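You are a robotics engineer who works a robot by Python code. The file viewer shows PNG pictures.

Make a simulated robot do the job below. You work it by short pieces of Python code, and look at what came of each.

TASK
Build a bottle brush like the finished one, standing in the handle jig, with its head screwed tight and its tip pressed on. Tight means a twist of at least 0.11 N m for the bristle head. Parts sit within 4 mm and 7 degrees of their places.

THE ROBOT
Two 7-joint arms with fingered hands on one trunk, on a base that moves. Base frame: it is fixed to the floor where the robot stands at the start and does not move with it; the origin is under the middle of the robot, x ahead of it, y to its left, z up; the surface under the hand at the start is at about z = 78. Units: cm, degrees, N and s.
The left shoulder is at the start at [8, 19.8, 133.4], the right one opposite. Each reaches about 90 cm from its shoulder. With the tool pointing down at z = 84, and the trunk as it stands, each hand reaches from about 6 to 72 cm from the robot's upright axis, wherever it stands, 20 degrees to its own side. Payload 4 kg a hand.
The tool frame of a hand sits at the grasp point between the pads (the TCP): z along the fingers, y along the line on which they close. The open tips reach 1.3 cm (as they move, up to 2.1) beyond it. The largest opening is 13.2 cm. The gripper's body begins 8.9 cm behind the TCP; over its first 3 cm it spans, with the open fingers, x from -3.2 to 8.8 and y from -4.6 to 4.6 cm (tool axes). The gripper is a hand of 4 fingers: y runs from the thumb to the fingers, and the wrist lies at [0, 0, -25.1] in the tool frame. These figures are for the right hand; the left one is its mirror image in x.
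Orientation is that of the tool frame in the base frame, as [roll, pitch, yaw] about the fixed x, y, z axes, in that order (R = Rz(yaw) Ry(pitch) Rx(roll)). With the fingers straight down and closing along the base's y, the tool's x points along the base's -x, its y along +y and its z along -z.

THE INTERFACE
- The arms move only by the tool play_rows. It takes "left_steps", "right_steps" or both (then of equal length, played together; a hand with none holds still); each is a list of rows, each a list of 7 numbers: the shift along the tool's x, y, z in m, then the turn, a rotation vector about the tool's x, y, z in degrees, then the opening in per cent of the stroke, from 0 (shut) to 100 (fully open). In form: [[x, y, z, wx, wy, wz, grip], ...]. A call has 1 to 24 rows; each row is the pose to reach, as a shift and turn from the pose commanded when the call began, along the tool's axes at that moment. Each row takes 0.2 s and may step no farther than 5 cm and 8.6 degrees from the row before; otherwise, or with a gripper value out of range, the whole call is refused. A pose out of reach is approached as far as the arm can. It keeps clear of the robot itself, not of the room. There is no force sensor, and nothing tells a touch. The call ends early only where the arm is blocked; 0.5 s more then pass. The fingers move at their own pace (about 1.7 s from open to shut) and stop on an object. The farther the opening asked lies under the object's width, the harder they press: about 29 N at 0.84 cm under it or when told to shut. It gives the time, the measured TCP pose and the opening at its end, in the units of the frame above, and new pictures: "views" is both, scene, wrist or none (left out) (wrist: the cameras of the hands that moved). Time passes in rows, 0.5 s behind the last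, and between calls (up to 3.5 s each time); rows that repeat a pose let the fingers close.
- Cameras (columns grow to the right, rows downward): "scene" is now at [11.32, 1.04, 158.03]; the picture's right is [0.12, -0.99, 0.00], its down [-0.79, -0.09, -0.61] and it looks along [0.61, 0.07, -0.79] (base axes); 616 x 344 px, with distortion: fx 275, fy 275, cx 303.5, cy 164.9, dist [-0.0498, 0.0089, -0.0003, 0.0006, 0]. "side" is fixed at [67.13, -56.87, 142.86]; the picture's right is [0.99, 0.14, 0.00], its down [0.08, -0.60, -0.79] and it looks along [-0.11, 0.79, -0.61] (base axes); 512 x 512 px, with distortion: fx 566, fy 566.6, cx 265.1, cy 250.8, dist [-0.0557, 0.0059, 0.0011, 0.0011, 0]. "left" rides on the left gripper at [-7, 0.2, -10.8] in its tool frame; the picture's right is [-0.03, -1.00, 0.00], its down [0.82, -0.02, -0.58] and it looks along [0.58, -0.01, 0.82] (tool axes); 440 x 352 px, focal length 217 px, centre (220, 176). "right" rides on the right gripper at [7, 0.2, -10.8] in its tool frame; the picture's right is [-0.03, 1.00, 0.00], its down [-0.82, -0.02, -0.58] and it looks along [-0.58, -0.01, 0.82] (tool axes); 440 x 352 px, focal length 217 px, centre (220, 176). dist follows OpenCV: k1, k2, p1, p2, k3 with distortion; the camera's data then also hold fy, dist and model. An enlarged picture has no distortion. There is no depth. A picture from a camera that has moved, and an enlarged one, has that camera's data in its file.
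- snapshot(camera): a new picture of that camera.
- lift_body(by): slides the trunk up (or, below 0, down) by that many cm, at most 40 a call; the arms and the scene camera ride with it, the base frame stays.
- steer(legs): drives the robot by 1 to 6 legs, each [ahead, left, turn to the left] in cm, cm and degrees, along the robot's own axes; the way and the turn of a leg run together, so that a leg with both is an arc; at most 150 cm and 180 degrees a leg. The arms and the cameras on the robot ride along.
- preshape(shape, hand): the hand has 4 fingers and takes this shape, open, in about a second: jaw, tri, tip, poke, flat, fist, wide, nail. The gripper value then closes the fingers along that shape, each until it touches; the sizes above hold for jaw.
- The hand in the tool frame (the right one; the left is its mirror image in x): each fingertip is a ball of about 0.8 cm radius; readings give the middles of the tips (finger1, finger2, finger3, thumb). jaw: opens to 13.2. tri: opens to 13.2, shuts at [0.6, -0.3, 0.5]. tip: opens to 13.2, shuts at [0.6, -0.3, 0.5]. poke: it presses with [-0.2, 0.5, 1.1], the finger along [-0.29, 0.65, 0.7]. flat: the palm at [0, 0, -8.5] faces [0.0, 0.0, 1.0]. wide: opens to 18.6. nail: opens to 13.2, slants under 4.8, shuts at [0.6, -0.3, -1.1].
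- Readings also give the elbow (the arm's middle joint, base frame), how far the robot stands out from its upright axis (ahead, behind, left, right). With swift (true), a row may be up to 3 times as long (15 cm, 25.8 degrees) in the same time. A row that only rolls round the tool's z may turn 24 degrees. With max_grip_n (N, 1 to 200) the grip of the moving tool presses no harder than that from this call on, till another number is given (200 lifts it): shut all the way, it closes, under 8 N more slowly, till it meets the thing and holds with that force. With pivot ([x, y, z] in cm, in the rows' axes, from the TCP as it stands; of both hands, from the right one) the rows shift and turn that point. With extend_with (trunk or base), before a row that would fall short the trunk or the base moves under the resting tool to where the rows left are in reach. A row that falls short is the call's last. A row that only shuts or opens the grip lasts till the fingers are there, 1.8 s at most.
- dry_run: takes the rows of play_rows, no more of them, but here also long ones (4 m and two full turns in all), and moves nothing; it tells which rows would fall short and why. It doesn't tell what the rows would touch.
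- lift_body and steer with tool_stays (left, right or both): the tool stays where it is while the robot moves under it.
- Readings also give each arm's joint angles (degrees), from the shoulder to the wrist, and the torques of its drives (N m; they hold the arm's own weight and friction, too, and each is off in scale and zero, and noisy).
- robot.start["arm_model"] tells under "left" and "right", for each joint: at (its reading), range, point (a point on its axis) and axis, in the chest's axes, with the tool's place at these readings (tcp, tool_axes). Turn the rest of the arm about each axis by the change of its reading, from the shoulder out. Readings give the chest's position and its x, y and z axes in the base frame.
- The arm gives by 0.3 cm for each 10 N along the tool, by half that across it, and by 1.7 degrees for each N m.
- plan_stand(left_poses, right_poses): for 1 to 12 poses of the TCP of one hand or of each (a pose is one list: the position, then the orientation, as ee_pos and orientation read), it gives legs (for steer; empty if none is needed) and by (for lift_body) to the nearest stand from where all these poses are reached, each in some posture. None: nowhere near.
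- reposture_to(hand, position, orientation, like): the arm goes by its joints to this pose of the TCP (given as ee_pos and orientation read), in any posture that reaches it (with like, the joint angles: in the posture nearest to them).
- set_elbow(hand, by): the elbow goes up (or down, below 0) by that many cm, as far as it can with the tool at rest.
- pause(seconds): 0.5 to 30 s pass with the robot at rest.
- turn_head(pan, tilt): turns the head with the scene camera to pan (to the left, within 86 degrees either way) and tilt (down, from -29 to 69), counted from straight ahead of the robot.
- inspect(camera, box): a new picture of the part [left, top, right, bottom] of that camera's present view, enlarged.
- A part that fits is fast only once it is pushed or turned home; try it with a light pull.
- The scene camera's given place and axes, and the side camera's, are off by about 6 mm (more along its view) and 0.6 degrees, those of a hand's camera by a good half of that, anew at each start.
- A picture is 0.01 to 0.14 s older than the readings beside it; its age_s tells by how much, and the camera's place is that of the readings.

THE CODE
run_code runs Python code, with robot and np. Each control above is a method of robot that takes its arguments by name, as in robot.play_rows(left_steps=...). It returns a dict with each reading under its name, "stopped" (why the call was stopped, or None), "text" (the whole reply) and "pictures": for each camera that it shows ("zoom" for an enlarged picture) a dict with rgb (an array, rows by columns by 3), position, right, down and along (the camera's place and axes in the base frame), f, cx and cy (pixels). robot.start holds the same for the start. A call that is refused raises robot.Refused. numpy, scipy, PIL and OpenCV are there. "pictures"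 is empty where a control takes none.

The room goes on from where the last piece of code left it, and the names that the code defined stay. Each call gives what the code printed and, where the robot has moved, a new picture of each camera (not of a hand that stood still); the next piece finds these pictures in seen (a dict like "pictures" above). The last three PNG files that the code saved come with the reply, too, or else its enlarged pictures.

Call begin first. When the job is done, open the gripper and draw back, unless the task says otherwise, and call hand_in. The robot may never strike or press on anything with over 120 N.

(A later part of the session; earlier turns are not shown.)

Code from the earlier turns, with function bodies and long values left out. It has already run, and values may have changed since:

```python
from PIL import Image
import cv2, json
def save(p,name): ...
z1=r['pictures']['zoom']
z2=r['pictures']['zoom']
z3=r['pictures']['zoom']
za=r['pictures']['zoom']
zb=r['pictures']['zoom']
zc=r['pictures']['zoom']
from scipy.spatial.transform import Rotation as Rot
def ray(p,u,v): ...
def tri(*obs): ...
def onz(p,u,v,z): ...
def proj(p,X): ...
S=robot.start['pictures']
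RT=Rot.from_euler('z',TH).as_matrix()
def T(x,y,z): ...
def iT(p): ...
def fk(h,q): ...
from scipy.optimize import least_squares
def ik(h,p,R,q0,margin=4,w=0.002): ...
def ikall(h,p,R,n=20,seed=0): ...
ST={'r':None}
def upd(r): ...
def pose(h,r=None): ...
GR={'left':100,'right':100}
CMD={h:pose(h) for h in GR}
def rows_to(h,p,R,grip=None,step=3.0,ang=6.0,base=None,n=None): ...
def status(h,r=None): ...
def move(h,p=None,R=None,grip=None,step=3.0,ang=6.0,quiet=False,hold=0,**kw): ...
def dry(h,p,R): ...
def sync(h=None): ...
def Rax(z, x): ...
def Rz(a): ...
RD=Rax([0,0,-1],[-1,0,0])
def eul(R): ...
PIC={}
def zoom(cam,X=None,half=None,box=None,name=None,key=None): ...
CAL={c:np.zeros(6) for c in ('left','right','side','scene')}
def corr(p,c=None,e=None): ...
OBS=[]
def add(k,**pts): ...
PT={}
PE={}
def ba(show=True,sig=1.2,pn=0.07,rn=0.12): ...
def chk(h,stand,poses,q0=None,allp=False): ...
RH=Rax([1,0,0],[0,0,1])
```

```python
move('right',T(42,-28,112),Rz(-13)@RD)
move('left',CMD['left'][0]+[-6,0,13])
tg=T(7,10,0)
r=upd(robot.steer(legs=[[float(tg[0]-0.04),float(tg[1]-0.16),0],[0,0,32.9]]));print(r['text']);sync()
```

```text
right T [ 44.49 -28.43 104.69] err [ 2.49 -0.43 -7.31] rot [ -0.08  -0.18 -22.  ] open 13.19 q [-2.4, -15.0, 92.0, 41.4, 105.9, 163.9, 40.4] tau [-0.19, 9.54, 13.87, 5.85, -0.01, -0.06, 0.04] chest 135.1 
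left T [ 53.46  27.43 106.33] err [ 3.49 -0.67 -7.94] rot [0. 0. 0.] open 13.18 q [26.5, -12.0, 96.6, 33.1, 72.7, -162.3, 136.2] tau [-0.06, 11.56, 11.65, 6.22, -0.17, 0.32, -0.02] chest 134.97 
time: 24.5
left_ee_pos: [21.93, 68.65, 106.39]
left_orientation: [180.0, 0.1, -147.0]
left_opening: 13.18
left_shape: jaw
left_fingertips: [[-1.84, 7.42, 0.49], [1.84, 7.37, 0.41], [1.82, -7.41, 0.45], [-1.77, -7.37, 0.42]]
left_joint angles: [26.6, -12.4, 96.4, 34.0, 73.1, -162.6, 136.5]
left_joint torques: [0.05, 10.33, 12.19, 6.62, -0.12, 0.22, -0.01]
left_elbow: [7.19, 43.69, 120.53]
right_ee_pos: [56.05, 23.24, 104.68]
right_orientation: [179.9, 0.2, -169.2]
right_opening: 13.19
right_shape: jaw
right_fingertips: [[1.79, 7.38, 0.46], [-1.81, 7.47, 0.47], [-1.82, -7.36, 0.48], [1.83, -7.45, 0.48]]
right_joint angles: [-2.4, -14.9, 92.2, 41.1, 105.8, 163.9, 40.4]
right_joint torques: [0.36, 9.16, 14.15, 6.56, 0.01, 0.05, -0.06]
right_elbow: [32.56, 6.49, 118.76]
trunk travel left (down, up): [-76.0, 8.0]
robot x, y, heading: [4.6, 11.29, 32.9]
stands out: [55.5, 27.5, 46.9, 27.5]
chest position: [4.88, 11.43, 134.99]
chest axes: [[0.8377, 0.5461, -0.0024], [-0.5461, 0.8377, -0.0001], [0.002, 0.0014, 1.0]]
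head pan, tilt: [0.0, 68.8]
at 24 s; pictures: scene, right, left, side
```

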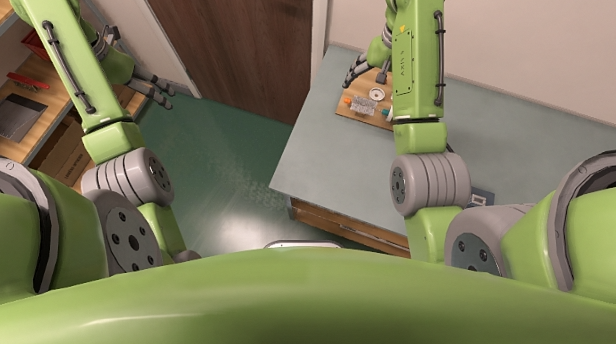

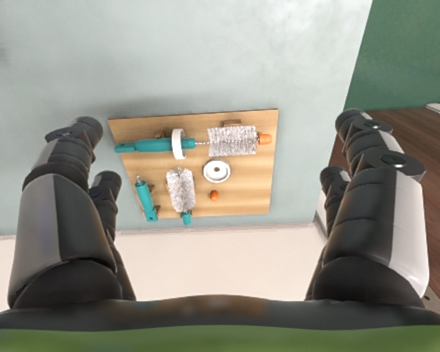

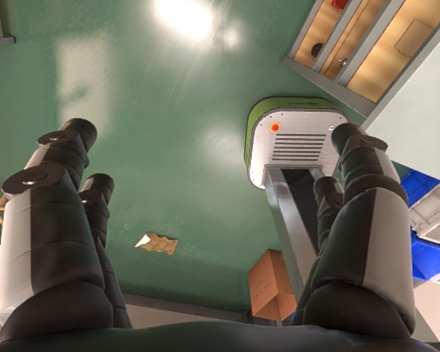

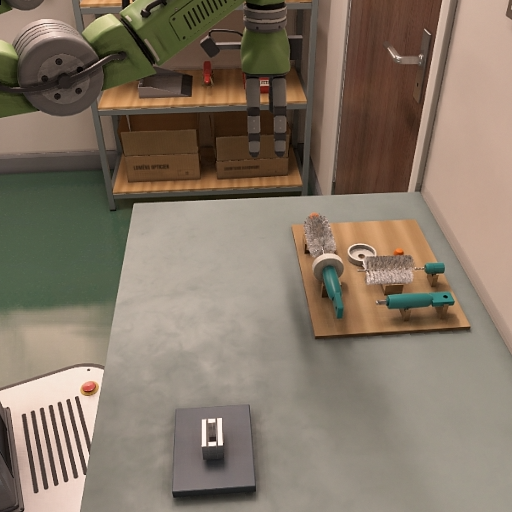

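```python
def move(h,p=None,R=None,grip=None,step=3.0,ang=6.0,quiet=False,hold=0,tol=1.0,**kw):
    p=CMD[h][0] if p is None else np.array(p,float); R=CMD[h][1] if R is None else R
    if grip is not None: GR[h]=grip
    while True:
        rows=rows_to(h,p,R,None,step,ang)
        part=rows[:24-hold]; last=len(part)==len(rows)
        if last: part=part+[part[-1]]*hold
        r=upd(robot.play_rows(**{h+'_steps':[[float(x) for x in w] for w in part]},**kw))
        p0,R0=CMD[h]; w=np.array(part[-1])
        CMD[h]=(p0+R0@w[:3]*100,R0@Rot.from_rotvec(w[3:6],degrees=True).as_matrix())
        pm,Rm=pose(h,r)
        extra=[l for l in r['text'].split('\n') if not any(l.startswith(s) for s in ('time','left_','right_','trunk travel','robot x','stands out','chest','head pan'))]
        if extra: print(extra)
        if r['stopped'] or np.linalg.norm(pm-CMD[h][0])>tol or Rot.from_matrix(Rm@CMD[h][1].T).magnitude()>np.radians(3):
            status(h,r); CMD[h]=pose(h,r); raise RuntimeError('short/stopped: '+str(r['stopped']))
        if last: break
    if not quiet: status(h,r)
    return r
CAMOFF={'right':np.array([7,0.2,-10.8]),'left':np.array([-7,0.2,-10.8])}
CAMROT={}
def camA(p):
    A=np.array([p['right'],p['down'],p['along']],float).T;U,_,Vt=np.linalg.svd(A);return U@Vt
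LOG={'right':[],'left':[]}
def logcam(h,p=None):
    p=p or robot.snapshot(camera=h)['pictures'][h];tp,tR=pose(h)
    LOG[h].append((tR.T@(p['position']-tp),tR.T@camA(p)));return p
for k in ('j1','j2','j3'):
    p=PIC[k];tp,tR=p['tool'];LOG['right'].append((tR.T@(p['position']-tp),tR.T@camA(p)))
logcam('right',S['right']) if False else None
for h in GR:
    tp,tR=pose(h,robot.start);p=S[h];LOG[h].append((tR.T@(p['position']-tp),tR.T@camA(p)));logcam(h)
def true(h):
    p=logcam(h);Rc=Rot.from_matrix([l[1] for l in LOG[h]]).mean().as_matrix()
    R=camA(p)@Rc.T;return np.array(p['position'])-R@CAMOFF[h],R
def tstat(h):
    p,R=true(h);pc,Rc=CMD[h];print(h,'cam-derived T',iT(p),'vs cmd',iT(p-pc),iT(Rot.from_matrix(R@Rc.T).as_rotvec(degrees=True)));return p,R
print([l[0] for l in LOG['right']]);print([l[0] for l in LOG['left']])
r=upd(robot.lift_body(by=-9));sync();status('right');tstat('right')
move('right',T(72,0,96),RD);tstat('right')
r=upd(robot.lift_body(by=-8,tool_stays='right'));status('right');tstat('right');sync('left')
zoom('right',T(80,2,82),85,name='a.png',key='p1')
```

```text
[array([  6.94,   0.37, -10.55]), array([  7.09,   0.17, -10.83]), array([  7.1 ,   0.32, -10.81]), array([  7.06,   0.27, -10.69]), array([  7.06,   0.34, -10.72])]
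[array([ -7.16,   0.17, -10.52]), array([ -7.22,   0.24, -10.64])]
right T [59.64 10.17 95.82] err [0. 0. 0.] rot [0. 0. 0.] open 13.19 q [-2.5, -14.7, 90.7, 42.6, 105.2, 164.6, 39.8] tau [0.58, 9.28, 13.6, 6.21, -0.06, -0.12, 0.01] chest 126.41 
right cam-derived T [59.7  10.29 95.79] vs cmd [ 0.06  0.12 -0.03] [-0.01  0.05  0.05]
["right joints allow a turn about the tool's z of: [150.0, -220.0]"]
right T [71.94 -0.04 96.  ] err [-0.06 -0.04  0.  ] rot [ 0.  -0.  -0.1] open 13.19 q [13.7, 14.9, 69.0, 29.0, 119.4, 148.6, 35.8] tau [0.18, 13.98, 13.56, 6.48, 0.0, -0.11, 0.04] chest 126.99 
right cam-derived T [72.11  0.05 95.89] vs cmd [ 0.11  0.05 -0.11] [-0.07 -0.05 -0.07]
right T [72.06  0.05 95.92] err [ 0.06  0.05 -0.08] rot [-0.1  0.  -0.1] open 13.19 q [13.7, 17.8, 73.7, 23.9, 114.1, 154.8, 30.5] tau [0.62, 15.18, 14.18, 6.04, -0.06, -0.08, 0.05] chest 123.48 
right cam-derived T [72.07  0.04 95.93] vs cmd [ 0.07  0.04 -0.07] [-0.13  0.04  0.06]
at 31 s; pictures: scene, right, left, side, a.png
```

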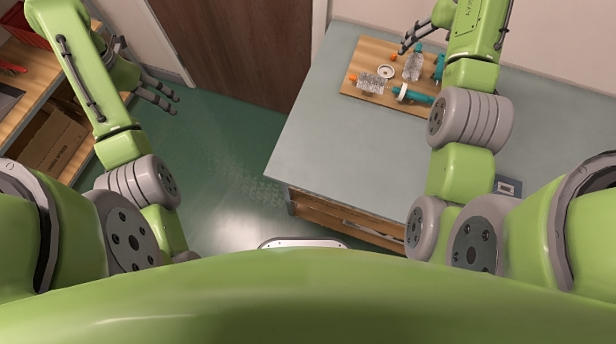

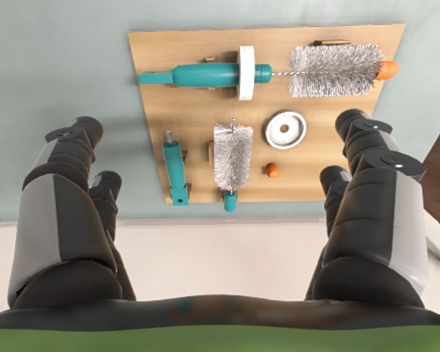

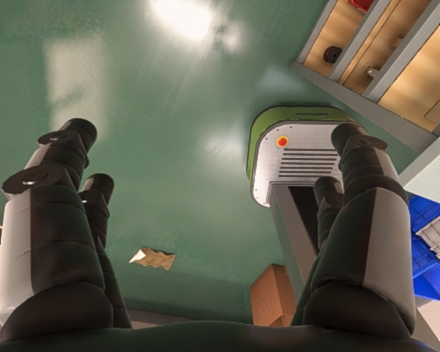

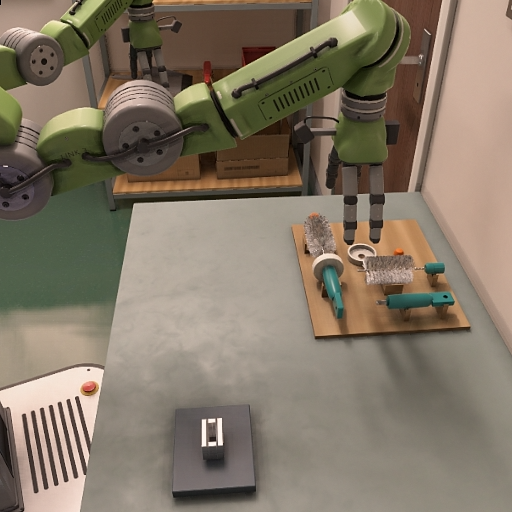

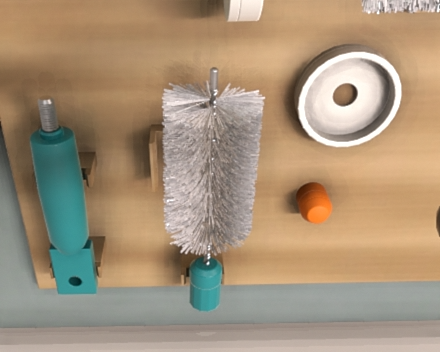

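```python
zoom('right',box=[125,15,285,143],name='a.png',key='s1')
zoom('right',box=[245,15,405,143],name='b.png',key='s2')
zoom('right',box=[125,120,240,212],name='c.png',key='h1')
```

```text
at 31 s; pictures: a.png, b.png, c.png
```

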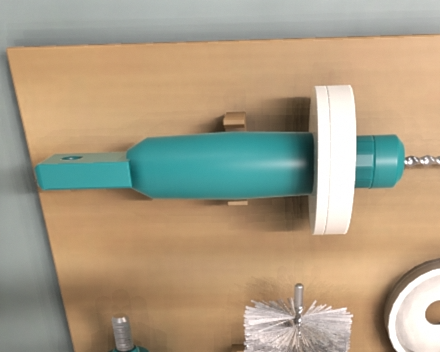

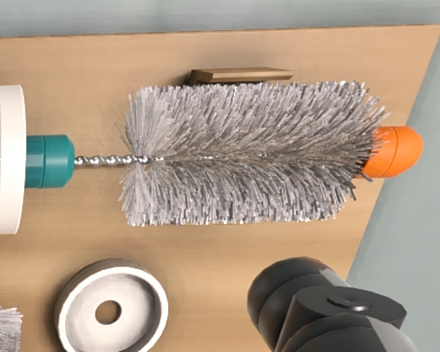

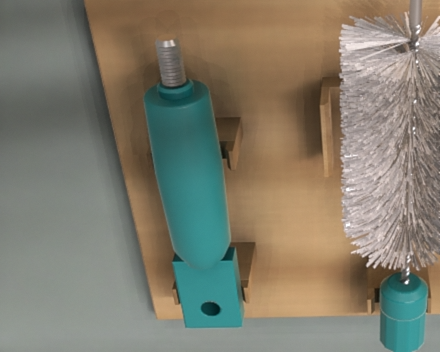

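```python
move('right',T(83,-6.4,91),RD);tstat('right')
zoom('right',T(81,-6.4,82),90,name='a.png',key='h2')
move('right',T(83,4,91),RD);tstat('right')
zoom('right',T(81,4,82),105,name='b.png',key='p2')
zoom('side',T(81,-2,82),58,name='c.png',key='sd1')
```

```text
["right joints allow a turn about the tool's z of: [130.0, -220.0]"]
right T [83.11 -6.35 91.03] err [0.11 0.05 0.03] rot [ 0.  -0.  -0.1] open 13.19 q [20.7, 55.3, 23.5, 21.9, 135.8, 125.6, 45.2] tau [-0.09, 19.38, 14.33, 6.71, -0.08, -0.05, 0.06] chest 123.22 
right cam-derived T [83.15 -6.3  90.9 ] vs cmd [ 0.15  0.1  -0.1 ] [-0.07  0.02 -0.04]
["right joints allow a turn about the tool's z of: [120.0, -230.0]"]
right T [83.02  4.12 91.01] err [0.02 0.12 0.01] rot [-0.  -0.1 -0.1] open 13.19 q [11.2, 59.3, 17.8, 23.2, 136.5, 124.5, 55.4] tau [0.41, 19.52, 13.87, 6.56, -0.14, -0.03, -0.01] chest 123.22 
right cam-derived T [83.05  4.04 91.08] vs cmd [0.05 0.04 0.08] [-0.02 -0.06 -0.03]
at 35 s; pictures: scene, right, side, a.png, b.png, c.png
```

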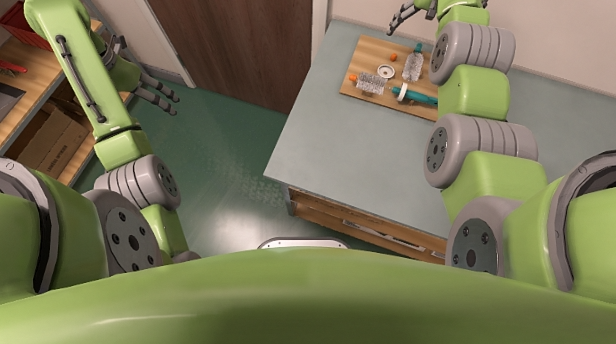

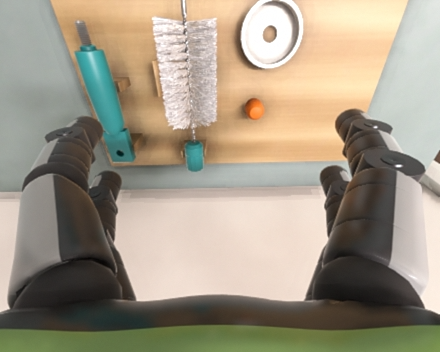

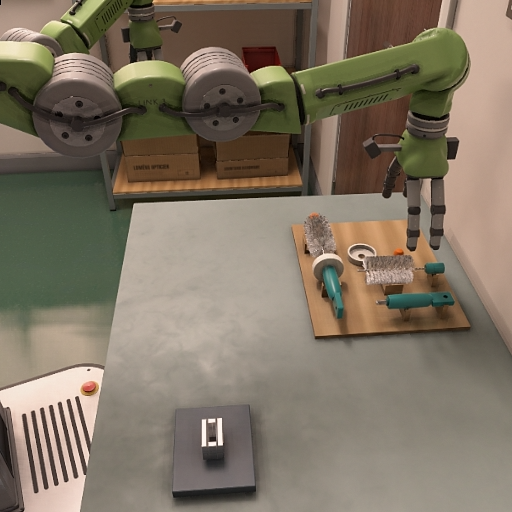

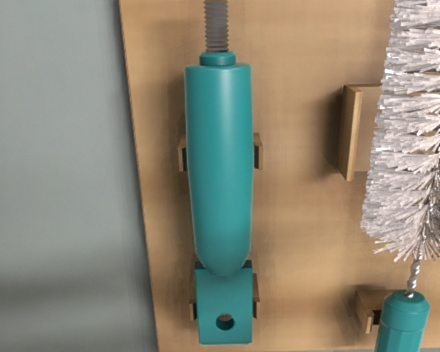

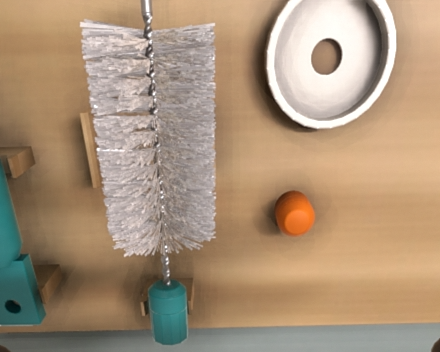

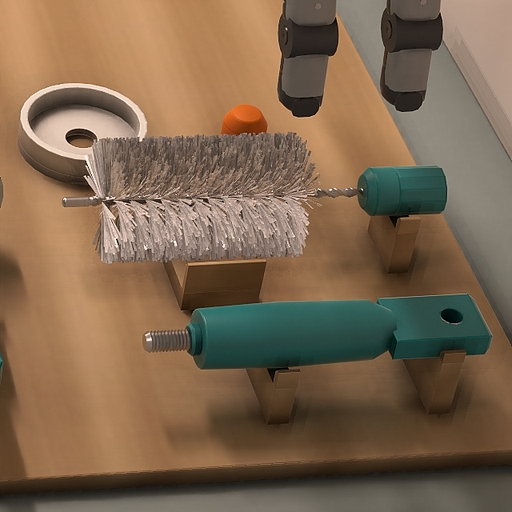

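```python
add('h2',ffm=(199,344),ffp=(251,343),hole=(225,322),fnm=(195,269),fnp=(252,268),sock=(410,294))
add('h1',hole=(210,309),ffm=(185,327),ffp=(242,326),stud=(166,43),sock=(406,280))
add('p1',hole=(75,281),stud=(45,100),wire=(214,69),sock=(208,262),tip=(318,211),gh=(345,94),ffm=(58,294),ffp=(96,293))
add('p2',hole=(13,306),sock=(167,285),tip=(296,213),gh=(327,56))
add('sd1',hole=(451,316),ffm=(490,335),ffp=(468,293),fnm=(396,340),fnp=(378,297),stud=(148,341),wire=(64,202),sock=(361,191),tip=(244,111),gh=(80,138))
add('zb',hole=(429,322),stud=(37,354),sock=(312,162),tip=(162,61))
add('za',wire=(377,397),gh=(400,310))
add('s1',wire=(299,285),stud=(120,320))
add('s2',gh=(108,312))
add('z2',hole=(408,67),sock=(331,84)); add('zc',gh=(251,129),tip=(265,20),stud=(527,90),wire=(378,120))
ba()
def OZ(k,u,v,z): return iT(onz(corr(PIC[k],None,PE.get(k)),u,v,z))
```

```text
rms px 0.677916373217018 bad [('p2', 'tip', [0.2, 4.5])]
left [0. 0. 0. 0. 0. 0.]
right [-0.05  0.27  0.18 -0.11  0.06  0.08]
side [ 0.31  0.17  0.66 -0.24  0.03 -0.16]
scene [ 0.07  0.03 -1.22  0.28 -0.05  0.13]
  h1 [-0.01 -0.02 -0.02  0.01 -0.02  0.03]
  h2 [-0.01  0.02  0.01 -0.02 -0.01  0.02]
  j1 [ 0.01  0.03  0.01 -0.04  0.05 -0.11]
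  j2 [ 0.02  0.   -0.01  0.01  0.04 -0.01]
  j3 [-0.01 -0.   -0.01  0.   -0.01  0.01]
  p1 [-0.01  0.    0.01  0.01 -0.02  0.03]
  p2 [ 0.02  0.02  0.02 -0.02  0.03  0.02]
  s1 [-0.02 -0.02 -0.    0.03 -0.03  0.02]
  s2 [ 0.   -0.01 -0.    0.02  0.   -0.  ]
  z2 [ 0.   -0.01 -0.    0.05  0.01  0.01]
  zc [-0.    0.01 -0.   -0.03 -0.02 -0.01]
bmm [ 48.87 -30.29  82.13]
bmp [ 48.87 -26.33  82.13]
bpm [ 51.44 -30.32  82.17]
bpp [ 51.44 -26.34  82.11]
ffm [88.3  -7.58 82.05]
ffp [88.3  -5.31 82.03]
fnm [84.88 -7.54 82.03]
fnp [84.91 -5.3  82.07]
gh [77.38  8.64 78.93]
hole [87.3  -6.44 82.02]
pmm [ 45.2  -34.24  79.34]
pmp [ 45.18 -22.43  79.36]
ppm [ 55.12 -34.23  79.29]
ppp [ 55.09 -22.35  79.21]
sock [86.47  1.31 81.53]
stud [76.18 -6.45 81.64]
tip [83.65  7.55 80.75]
wire [74.88  1.58 81.55]
at 35 s; pictures: none, as the robot has not moved
```

```python
print('handle shoulder',OZ('h2',185,68,81.6),OZ('h2',251,67,81.6),'mid',OZ('h2',187,150,81.6),OZ('h2',253,150,81.6),'low',OZ('h2',194,245,81.6),OZ('h2',252,245,81.6))
print('collar',OZ('h2',200,55,81.6),OZ('h2',235,55,81.6),'stud',OZ('h2',205,30,81.6),OZ('h2',229,30,81.6))
print('V1',OZ('h2',178,134,81),OZ('h2',262,168,81),'V2',OZ('h2',189,270,81),OZ('h2',259,305,81))
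print('side: shoulder',OZ('sd1',197,338,81.6),'collar',OZ('sd1',188,339,81.6),'stud end',OZ('sd1',145,341,81.6))
print('bristles',OZ('p2',81,24,81.55),OZ('p2',215,25,81.55),OZ('p2',108,240,81.55),OZ('p2',215,238,81.55))
print('socket',OZ('p2',149,300,81.55),OZ('p2',188,300,81.55),OZ('sd1',444,190,81.55),OZ('sd1',361,191,81.55))
print('guard',OZ('p1',299,100,80),OZ('p1',401,100,80),OZ('p1',350,53,80),OZ('p1',347,147,80))
print('tip',OZ('p2',275,213,80),OZ('p2',315,213,80))
print('sample: flat end',OZ('s1',40,175,81.6),'shoulder',OZ('s1',316,163,81.6),'guard top',OZ('s1',352,160,81.6),'sock top',OZ('s1',404,161,81.6),OZ('s2',73,161,81.6),'br',OZ('s2',143,160,81.6),'tip',OZ('s2',370,153,81.6),OZ('s2',423,151,81.6))
move('right',T(72,-14,93),Rz(-75)@RD,grip=18,hold=6)
print(ST['r']['right_fingertips'])
zoom('side',T(72,-14,97),60,name='a.png')
```

```text
handle shoulder [78.09 -7.48 81.6 ] [78.12 -5.33 81.6 ] mid [80.59 -7.59 81.6 ] [80.65 -5.25 81.6 ] low [84.07 -7.55 81.6 ] [84.13 -5.28 81.6 ]
collar [77.74 -6.97 81.6 ] [77.77 -5.84 81.6 ] stud [77.07 -6.78 81.6 ] [77.09 -6.02 81.6 ]
V1 [80.16 -7.92 81.  ] [81.41 -4.89 81.  ] V2 [85.36 -7.86 81.  ] [87.05 -4.94 81.  ]
side: shoulder [78.   -6.41 81.6 ] collar [77.66 -6.43 81.6 ] stud end [76.09 -6.41 81.6 ]
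bristles [76.08 -0.84 81.55] [76.23  4.   81.55] [84.2  -1.26 81.55] [84.23  3.72 81.55]
socket [87.4   0.27 81.55] [87.45  2.24 81.55] [89.69  1.11 81.55] [86.47  1.31 81.55]
guard [77.2  6.  80. ] [77.33 11.18 80.  ] [74.83  8.22 80.  ] [79.96  8.83 80.  ]
tip [83.66  6.63 80.  ] [83.71  8.56 80.  ]
sample: flat end [70.12 -8.61 81.6 ] shoulder [69.96  2.18 81.6 ] guard top [69.89  3.56 81.6 ] sock top [69.98  5.58 81.6 ] [69.98  5.57 81.6 ] br [70.01  8.27 81.6 ] tip [69.98 16.93 81.6 ] [69.96 18.93 81.6 ]
["right joints allow a turn about the tool's z of: [90.0, -280.0]"]
right T [ 72.05 -14.02  92.87] err [ 0.05 -0.02 -0.13] rot [-0.17  0.26 -0.  ] open 2.38 q [29.3, 16.2, 61.2, 36.5, 117.1, 151.1, 93.1] tau [0.43, 14.66, 14.18, 6.1, -0.05, -0.07, 0.04] chest 125.38 
[[1.87, 2.0, 0.56], [-1.83, 1.99, 0.46], [-1.81, -2.0, 0.49], [1.88, -2.0, 0.59]]
at 39 s; pictures: scene, right, side, a.png
```

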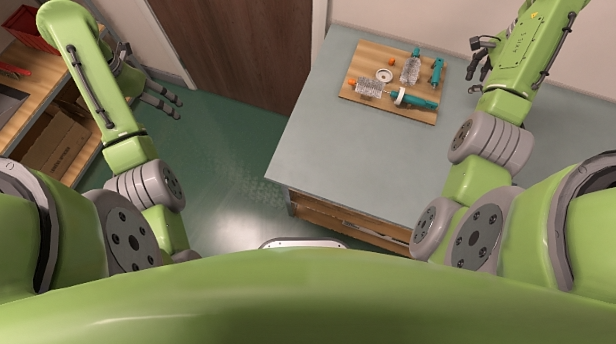

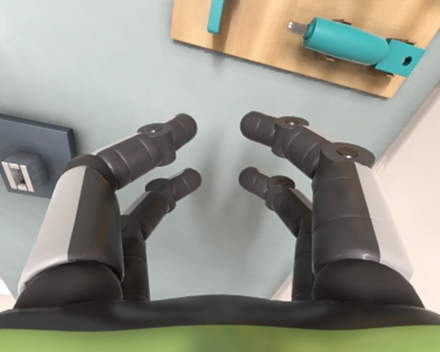

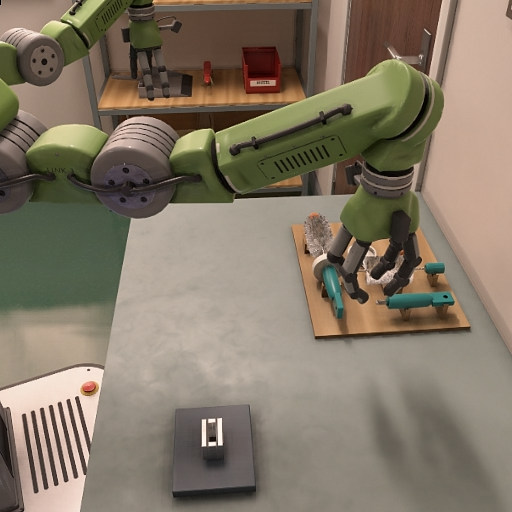

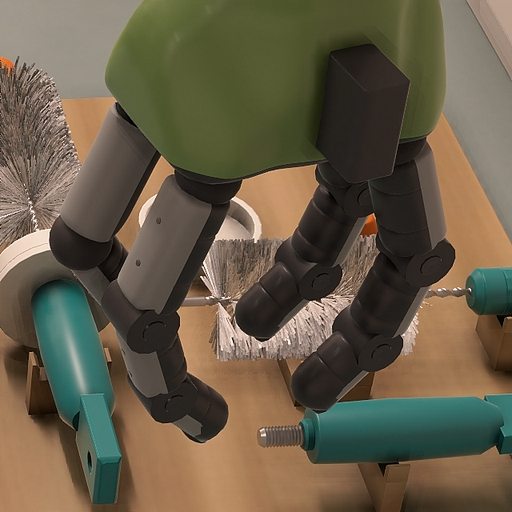

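```python
move('right',T(80.75,-6.47,90),RD,grip=32)
move('right',T(80.75,-6.47,84.5),RD,step=1.5,quiet=True)
move('right',T(80.75,-6.47,82.1),RD,step=0.8);tstat('right')
zoom('right',box=[130,60,310,204],name='a.png',key='g1')
zoom('side',T(81,-6.4,82),50,name='b.png',key='g2')
print(ST['r']['right_fingertips'])
```

```text
["right joints allow a turn about the tool's z of: [130.0, -220.0]"]
right T [80.78 -6.47 90.02] err [0.03 0.   0.02] rot [-0.1  0.  -0.2] open 4.16 q [20.8, 42.6, 35.9, 22.0, 136.1, 125.1, 45.5] tau [-0.01, 18.82, 13.45, 6.24, -0.14, 0.02, -0.03] chest 125.38 
["right joints allow a turn about the tool's z of: [120.0, -230.0]"]
["right joints allow a turn about the tool's z of: [120.0, -230.0]"]
right T [80.94 -6.42 82.  ] err [ 0.19  0.05 -0.1 ] rot [-0.1 -0.   0. ] open 4.16 q [20.8, 45.0, 22.6, 22.9, 144.3, 110.3, 53.7] tau [0.37, 18.13, 13.56, 6.06, 0.0, -0.09, -0.02] chest 125.65 
right cam-derived T [80.75 -6.49 82.02] vs cmd [ 0.   -0.02 -0.08] [-0.1   0.12 -0.1 ]
[[1.81, 2.93, 0.45], [-1.82, 2.87, 0.5], [-1.82, -2.84, 0.49], [1.85, -2.89, 0.52]]
at 45 s; pictures: scene, right, side, a.png, b.png
```

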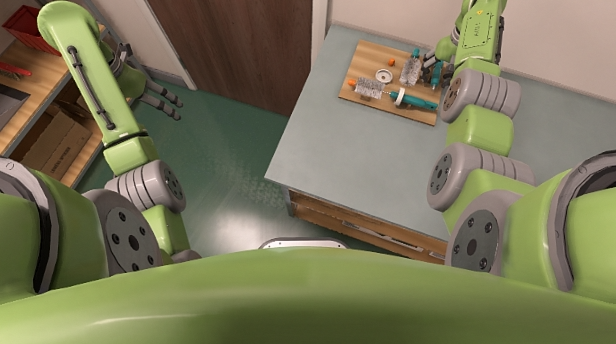

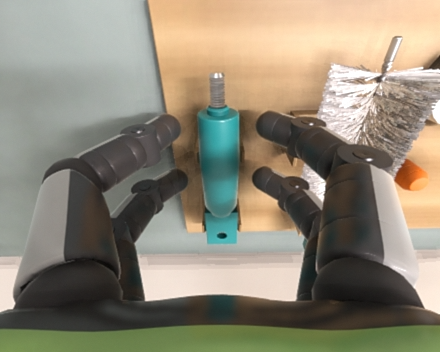

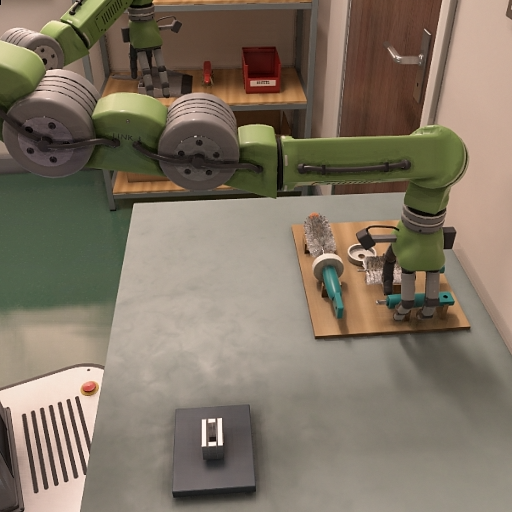

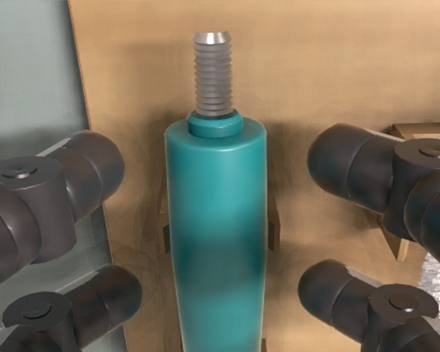

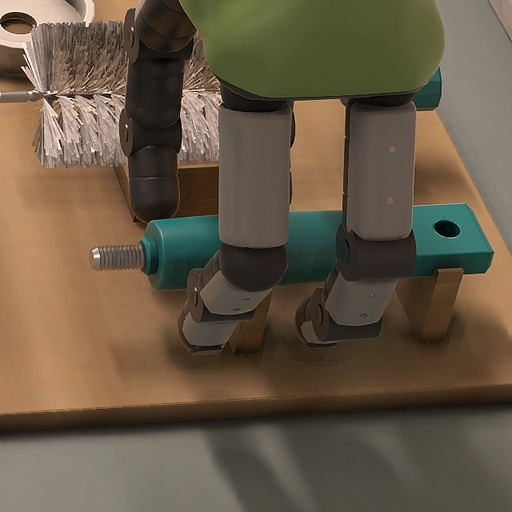

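```python
def overlay(k,items,name,scale=2):
    p=corr(PIC[k],None,PE.get(k));im=cv2.resize(np.ascontiguousarray(p['rgb']),None,fx=scale,fy=scale,interpolation=cv2.INTER_CUBIC)
    for it in items:
        if it[0]=='ball':
            X,rad=it[1],it[2];uv=proj(p,X);d=(X-p['position'])@p['along']
            cv2.circle(im,tuple(int(round(a)) for a in (uv+.5)*scale-.5),int(round(rad*p['f']/d*scale)),(255,255,0),1,cv2.LINE_AA)
        elif it[0]=='line':
            pts=np.array([(proj(p,X)+.5)*scale-.5 for X in it[1]])
            cv2.polylines(im,[(pts*16).round().astype(np.int32)],False,it[2] if len(it)>2 else (255,0,0),1,cv2.LINE_AA,4)
    Image.fromarray(im).save(name)
def circ(c,ax,r,n=48):
    ax=np.array(ax,float);ax/=np.linalg.norm(ax);a=np.cross(ax,[0.3,0.5,0.81]);a/=np.linalg.norm(a);b=np.cross(ax,a)
    return [np.array(c)+r*(a*np.cos(t)+b*np.sin(t)) for t in np.linspace(0,2*np.pi,n+1)]
def tips(h,P=None):
    p,R=P or CMD[h];return [p+R@np.array(t) for t in ST['r'][h+'_fingertips']]
it=[('ball',t,0.8) for t in tips('right')]+[('line',circ(T(78.05,-6.42,81.6),T(1,0,0),1.08)),('line',circ(T(76.1,-6.42,81.6),T(1,0,0),.38))]
overlay('g1',it,'a.png');overlay('g2',it,'b.png')
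```

```text
at 45 s; pictures: a.png, b.png
```

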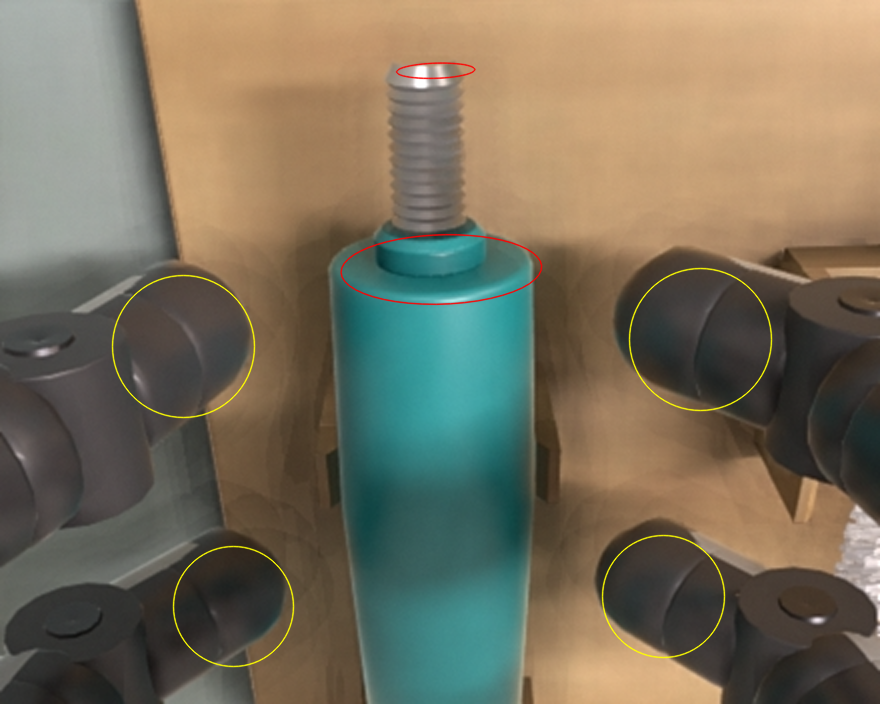

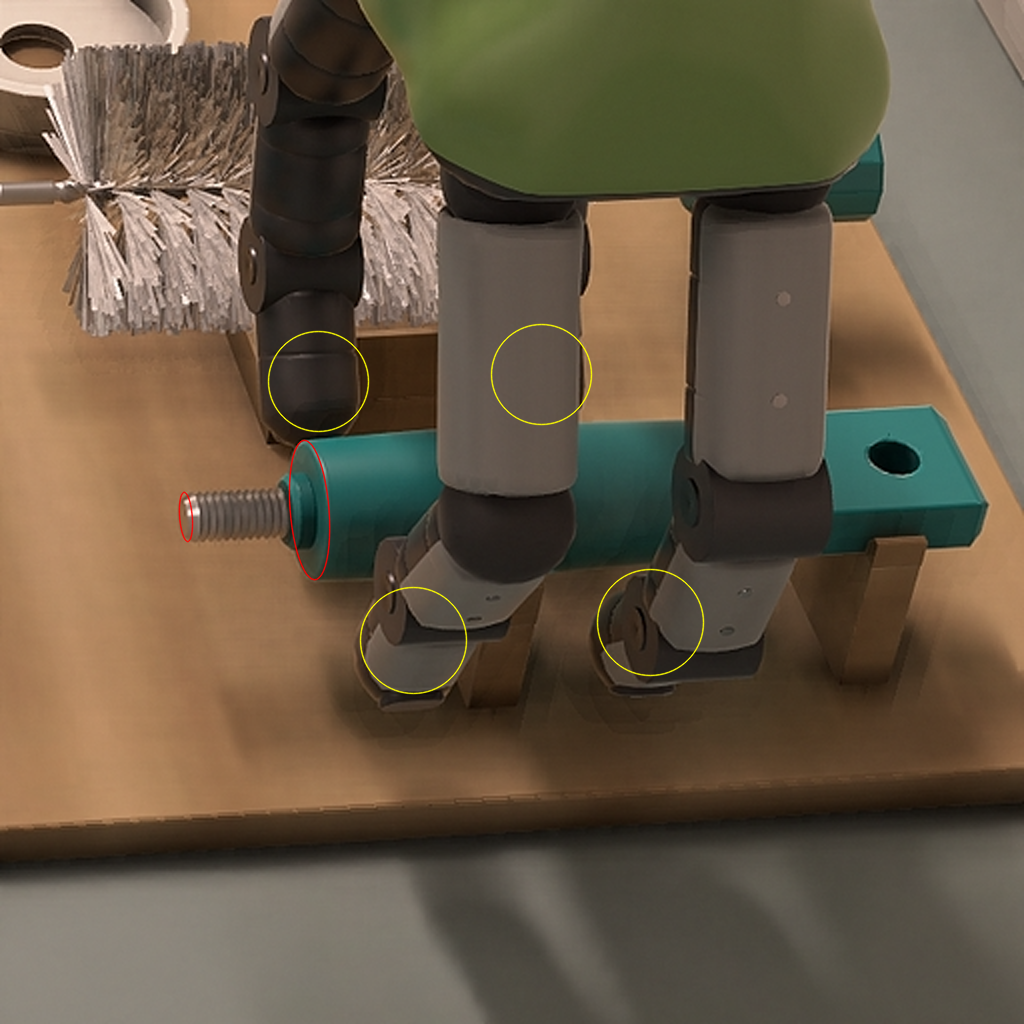

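```python
add('g1',stud=(212.5,35),f1=(343,160),f4=(88.5,166))
add('g2',stud=(93,258),f1=(156,197),f4=(203,328),hole=(447,228),ffm=(493,252),ffp=(468,203))
ba()
print([iT(t) for t in tips('right')])
```

```text
rms px 0.6899959372386357 bad [('p2', 'tip', [0.1, 4.4])]
left [0. 0. 0. 0. 0. 0.]
right [-0.03  0.27  0.19 -0.1   0.    0.11]
side [ 0.35  0.16  0.67 -0.25  0.   -0.12]
scene [ 0.08  0.03 -1.26  0.27 -0.04  0.17]
  g1 [ 0.03  0.02  0.04 -0.01  0.01  0.03]
  h1 [-0.01 -0.03 -0.04  0.01 -0.02  0.02]
  h2 [-0.02  0.02  0.   -0.02 -0.03  0.01]
  j1 [ 0.02  0.03  0.01 -0.05  0.05 -0.11]
  j2 [ 0.02  0.01 -0.01  0.    0.04 -0.02]
  j3 [-0.01 -0.   -0.01  0.   -0.01  0.  ]
  p1 [-0.02 -0.   -0.    0.01 -0.02  0.03]
  p2 [ 0.01  0.02  0.02 -0.02  0.01  0.02]
  s1 [-0.02 -0.02 -0.01  0.04 -0.04  0.03]
  s2 [ 0.   -0.01 -0.    0.02  0.   -0.01]
  z2 [ 0.   -0.01 -0.    0.05  0.01  0.01]
  zc [-0.    0.01 -0.   -0.04 -0.02 -0.  ]
bmm [ 48.87 -30.29  82.13]
bmp [ 48.88 -26.33  82.13]
bpm [ 51.44 -30.32  82.17]
bpp [ 51.44 -26.34  82.11]
f1 [78.85 -3.64 81.42]
f4 [78.85 -9.43 81.29]
ffm [88.31 -7.62 82.01]
ffp [88.32 -5.34 82.  ]
fnm [84.87 -7.56 82.02]
fnp [84.9  -5.32 82.06]
gh [77.38  8.63 78.9 ]
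hole [87.28 -6.46 82.01]
pmm [ 45.2  -34.24  79.34]
pmp [ 45.19 -22.43  79.36]
ppm [ 55.11 -34.23  79.29]
ppp [ 55.09 -22.36  79.22]
sock [86.47  1.29 81.51]
stud [76.14 -6.48 81.63]
tip [83.64  7.53 80.72]
wire [74.88  1.56 81.53]
[array([78.94, -3.54, 81.65]), array([82.57, -3.6 , 81.6 ]), array([82.57, -9.31, 81.61]), array([78.9 , -9.36, 81.58])]
at 45 s; pictures: none, as the robot has not moved
```

```python
move('right',CMD['right'][0]+T(0,0.04,0.15),quiet=True)
move('right',grip=0,hold=5,max_grip_n=18);print(ST['r']['right_fingertips'])
zoom('right',box=[130,60,310,204],name='a.png',key='g3')
move('right',CMD['right'][0]+T(0,0,3),step=0.6);print(ST['r']['right_fingertips'])
zoom('right',box=[130,60,310,204],name='b.png',key='g4')
zoom('side',T(81,-6.4,85),50,name='c.png',key='g5')
```

```text
["right joints allow a turn about the tool's z of: [120.0, -230.0]"]
["right joints allow a turn about the tool's z of: [120.0, -230.0]"]
right T [80.8  -6.38 82.07] err [ 0.05  0.05 -0.18] rot [-0.1 -0.   0. ] open 1.9 q [20.8, 44.8, 23.0, 23.0, 144.2, 110.6, 53.6] tau [0.23, 18.32, 14.26, 6.55, -0.06, 0.0, 0.01] chest 125.65 
[[1.82, 1.61, 0.46], [-1.75, 1.64, 0.51], [-1.84, -1.56, 0.47], [1.82, -1.65, 0.41]]
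["right joints allow a turn about the tool's z of: [120.0, -220.0]"]
right T [80.77 -6.36 85.22] err [ 0.02  0.07 -0.03] rot [-0.2 -0.   0. ] open 0.02 q [20.8, 43.1, 28.7, 23.2, 141.0, 116.6, 50.4] tau [-0.22, 18.14, 14.44, 5.78, 0.05, -0.05, 0.03] chest 125.65 
[[1.8, 0.57, 0.6], [-1.79, 0.66, 0.6], [-1.8, -0.76, 0.6], [1.82, -0.87, 0.61]]
at 49 s; pictures: scene, right, side, a.png, b.png, c.png
```

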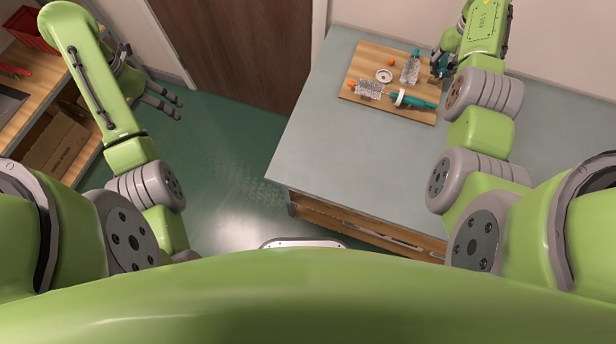

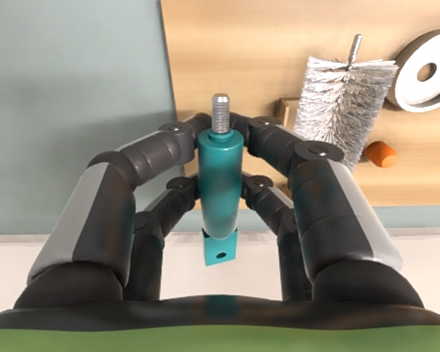

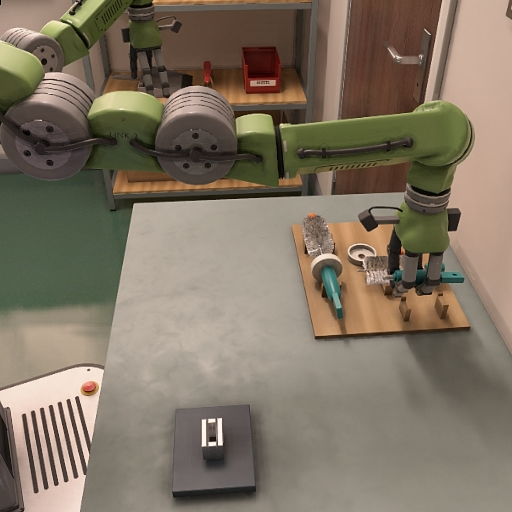

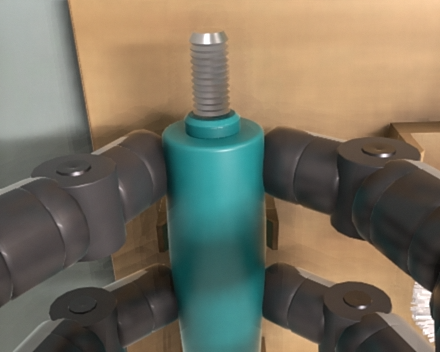

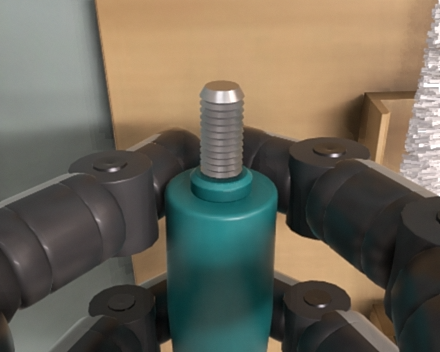

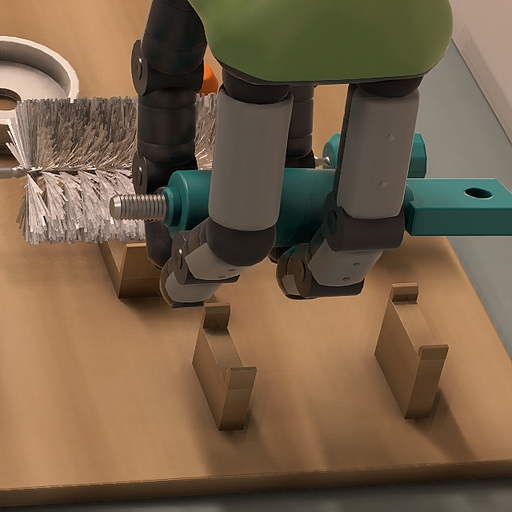

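```python
def T3(*o,pe=True):
    X,e=tri(*[(corr(PIC[k],None,PE.get(k)),u,v) for k,u,v in o]);return X,e
zoom('right',box=[165,190,275,278],name='a.png',key='g6')
zoom('side',T(84,-6.4,84),45,name='b.png',key='g7')
zoom('scene',T(82,-6.4,84),52,name='c.png',key='g8')
X,e=T3(('g4',222,88),('g5',114,207));print('stud',iT(X),e)
```

```text
stud [76.69 -6.17 86.5 ] [0.01 0.01]
at 49 s; pictures: a.png, b.png, c.png
```

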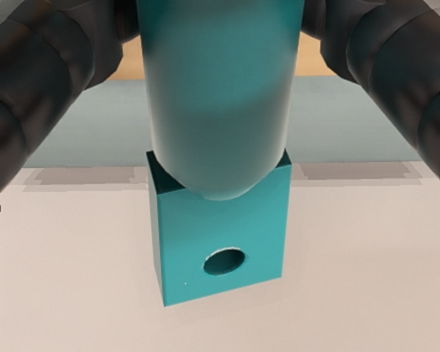

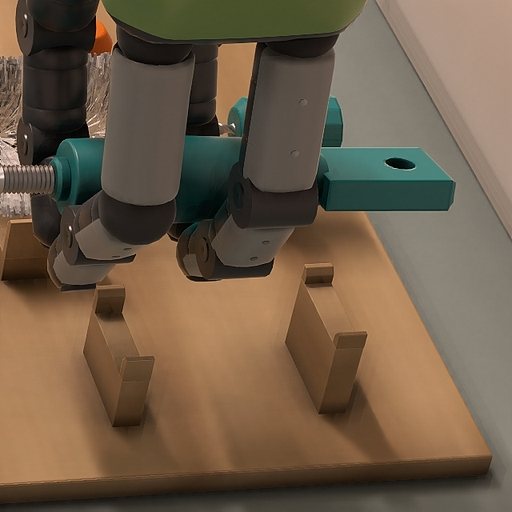

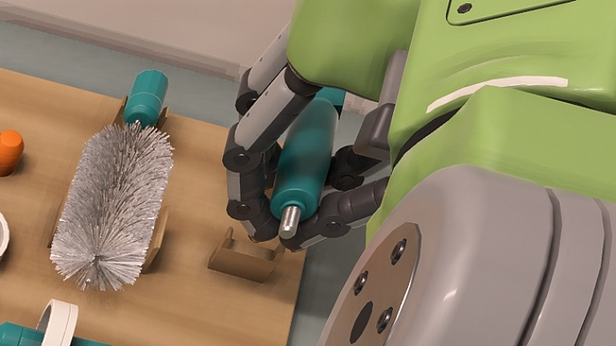

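```python
for n,o in dict(ffm=[('g6',164,306),('g7',452,181)],ffp=[('g6',282,277),('g7',421,148)],hole=[('g6',224,261),('g7',401,164)],fnm=[('g6',158,194),('g7',331,181)]).items():
    X,e=T3(*o);print(n,iT(X),e)
# rests
print('board z',[iT(T3(*o)[0]) for o in ([('z1',80,433),('s1',8,48)],[('z1',498,408),('p1',38,287)],[('z1',18,136),('s2',438,25)])])
for z in (78.8,):
    print('foot1',OZ('g7',115,425,z),OZ('g7',139,423,z),OZ('g7',83,350,z),'foot2',OZ('g7',320,413,z),OZ('g7',348,411,z),OZ('g7',286,341,z))
def OY(k,u,v,y):
    o,d=ray(corr(PIC[k],None,PE.get(k)),u,v);o=iT(o);d=iT(d);return o+d*(y-o[1])/d[1]
def OX(k,u,v,x):
    o,d=ray(corr(PIC[k],None,PE.get(k)),u,v);o=iT(o);d=iT(d);return o+d*(x-o[0])/d[0]
print('lip1',OY('g7',125,362,-7.92),OY('g7',154,361,-7.92),'lip2',OY('g7',337,339,-7.9),OY('g7',367,338,-7.9))
```

```text
ffm [88.79 -7.57 86.8 ] [0.02 0.02]
ffp [88.89 -5.37 86.15] [0.04 0.04]
hole [87.85 -6.44 86.52] [0.02 0.02]
fnm [85.47 -7.45 86.92] [0.01 0.01]
board z [array([66.02, -9.86, 78.46]), array([90.82, -9.97, 78.56]), array([66.03, 19.67, 78.7 ])]
foot1 [80.6  -8.13 78.8 ] [81.3  -8.11 78.8 ] [80.53 -5.06 78.8 ] foot2 [86.52 -8.14 78.8 ] [87.34 -8.13 78.8 ] [86.51 -5.17 78.8 ]
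lip1 [80.6  -7.92 81.04] [81.42 -7.92 81.02] lip2 [86.57 -7.9  81.44] [87.43 -7.9  81.41]
at 49 s; pictures: none, as the robot has not moved
```

```python
def rows(h,rr,**kw):
    return upd(robot.play_rows(**{h+'_steps':[[float(x) for x in w] for w in rr]},**kw))
def grip(h,g,n=1,**kw):
    GR[h]=g;r=rows(h,[[0,0,0,0,0,0,g]]*n,**kw);return r
for sh in ('tri','tip','nail'):
    r=upd(robot.preshape(shape=sh,hand='left'));print(sh,r['left_opening'],r['left_fingertips'])
    for g in (50,30,17,8,0):
        r=grip('left',g,2);print('  ',g,r['left_opening'],r['left_fingertips'])
        if g==17: zoom('left',box=[70,60,370,300],name=sh+'.png')
    grip('left',100)
print(ST['r']['right_fingertips'])
```

```text
tri 13.18 [[-1.84, 7.42, 0.49], [1.84, 7.37, 0.41], [1.82, -7.41, 0.45], [-1.77, -7.37, 0.42]]
   50 6.62 [[-1.75, 4.15, 0.55], [1.84, 4.1, 0.68], [1.82, -4.15, 0.5], [-1.84, -4.06, 0.5]]
   30 3.97 [[-1.77, 2.72, 0.41], [1.83, 2.69, 0.44], [1.85, -2.71, 0.54], [-1.86, -2.81, 0.57]]
   17 2.3 [[-1.77, 1.95, 0.53], [1.85, 1.94, 0.51], [1.89, -1.93, 0.47], [-1.75, -1.93, 0.47]]
   8 1.02 [[-1.78, 1.06, 0.42], [1.77, 1.11, 0.42], [1.82, -1.03, 0.33], [-1.77, -1.13, 0.43]]
   0 0.01 [[-1.77, 0.61, 0.51], [1.8, 0.38, 0.53], [1.77, -0.5, 0.38], [-1.82, -0.43, 0.39]]
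tip 13.12 [[-1.82, 7.25, 0.62], [1.78, 7.37, 0.61], [1.79, -7.46, 0.44], [-1.82, -7.53, 0.48]]
   50 6.56 [[-1.78, 4.06, 0.48], [1.77, 4.06, 0.42], [1.77, -3.93, 0.51], [-1.78, -4.11, 0.45]]
   30 4.02 [[-1.79, 2.67, 0.5], [1.85, 2.76, 0.56], [1.86, -2.79, 0.44], [-1.77, -2.8, 0.52]]
   17 2.25 [[-1.8, 1.76, 0.44], [1.82, 1.78, 0.44], [1.78, -1.69, 0.49], [-1.73, -1.92, 0.49]]
   8 1.05 [[-1.8, 1.14, 0.43], [1.76, 1.24, 0.52], [1.83, -1.15, 0.53], [-1.83, -1.25, 0.41]]
   0 0.0 [[-1.73, 0.6, 0.48], [1.82, 0.57, 0.54], [1.85, -0.38, 0.46], [-1.77, -0.22, 0.37]]
nail 13.17 [[-1.86, 7.46, 0.63], [1.81, 7.37, 0.52], [1.82, -7.41, 0.51], [-1.84, -7.4, 0.46]]
   50 6.61 [[-1.75, 3.4, 0.02], [1.8, 3.46, 0.04], [1.78, -3.48, 0.03], [-1.79, -3.69, 0.22]]
   30 3.8 [[-1.76, 2.81, -1.08], [1.85, 2.83, -1.16], [1.78, -2.88, -1.08], [-1.76, -2.81, -1.01]]
   17 2.11 [[-1.8, 1.94, -1.11], [1.83, 1.88, -1.14], [1.79, -1.95, -1.05], [-1.83, -1.99, -1.05]]
   8 0.98 [[-1.81, 1.26, -1.16], [1.78, 1.25, -1.1], [1.76, -1.31, -1.06], [-1.83, -1.29, -1.14]]
   0 0.0 [[-1.79, 0.49, -1.2], [1.85, 0.54, -1.05], [1.75, -0.51, -1.18], [-1.83, -0.43, -1.21]]
[[1.8, 0.33, 0.37], [-1.81, 0.45, 0.48], [-1.85, -0.41, 0.39], [1.76, -0.57, 0.32]]
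at 77 s; pictures: scene, side, tri.png, tip.png, nail.png
```

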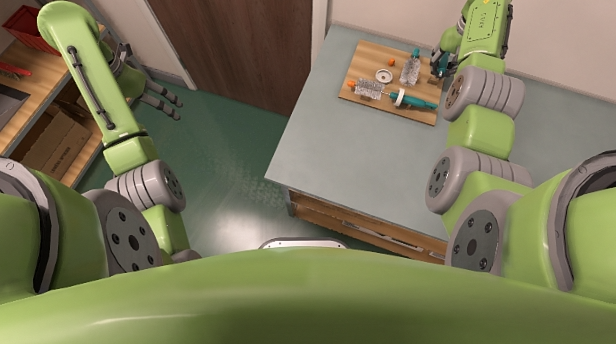

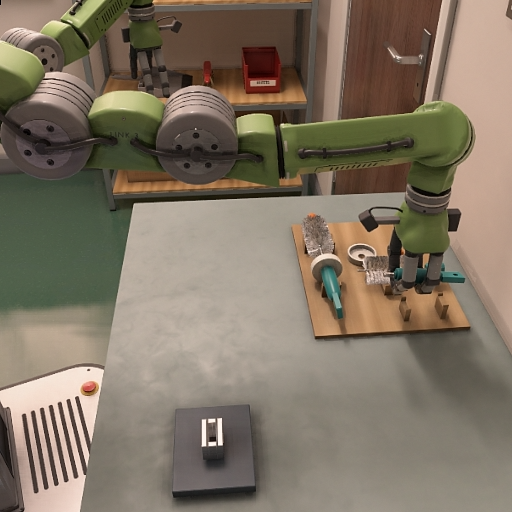

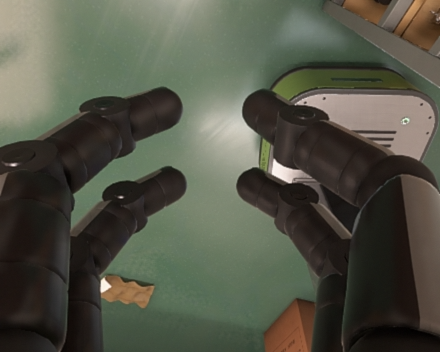

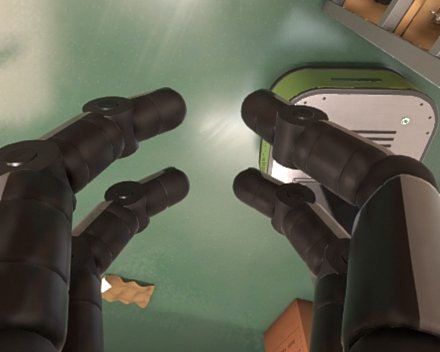

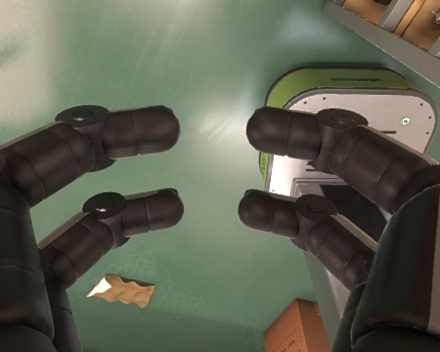

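```python
upd(robot.preshape(shape='jaw',hand='left'));GR['left']=100
status('right');print(ST['r']['right_fingertips'])
zoom('right',box=[130,60,310,204],name='a.png',key='g9')
zoom('right',box=[140,140,300,268],name='b.png',key='g10')
zoom('scene',T(80,-6.4,85),40,name='c.png',key='g11')
```

```text
right T [80.8  -6.35 85.17] err [ 0.05  0.08 -0.08] rot [-0.1 -0.   0. ] open 0.02 q [20.8, 43.3, 28.5, 23.1, 141.0, 116.5, 50.5] tau [0.43, 18.51, 14.43, 6.87, -0.03, -0.11, -0.04] chest 125.65 
[[1.8, 0.33, 0.37], [-1.81, 0.45, 0.48], [-1.85, -0.41, 0.39], [1.76, -0.57, 0.32]]
at 78 s; pictures: scene, side, a.png, b.png, c.png
```

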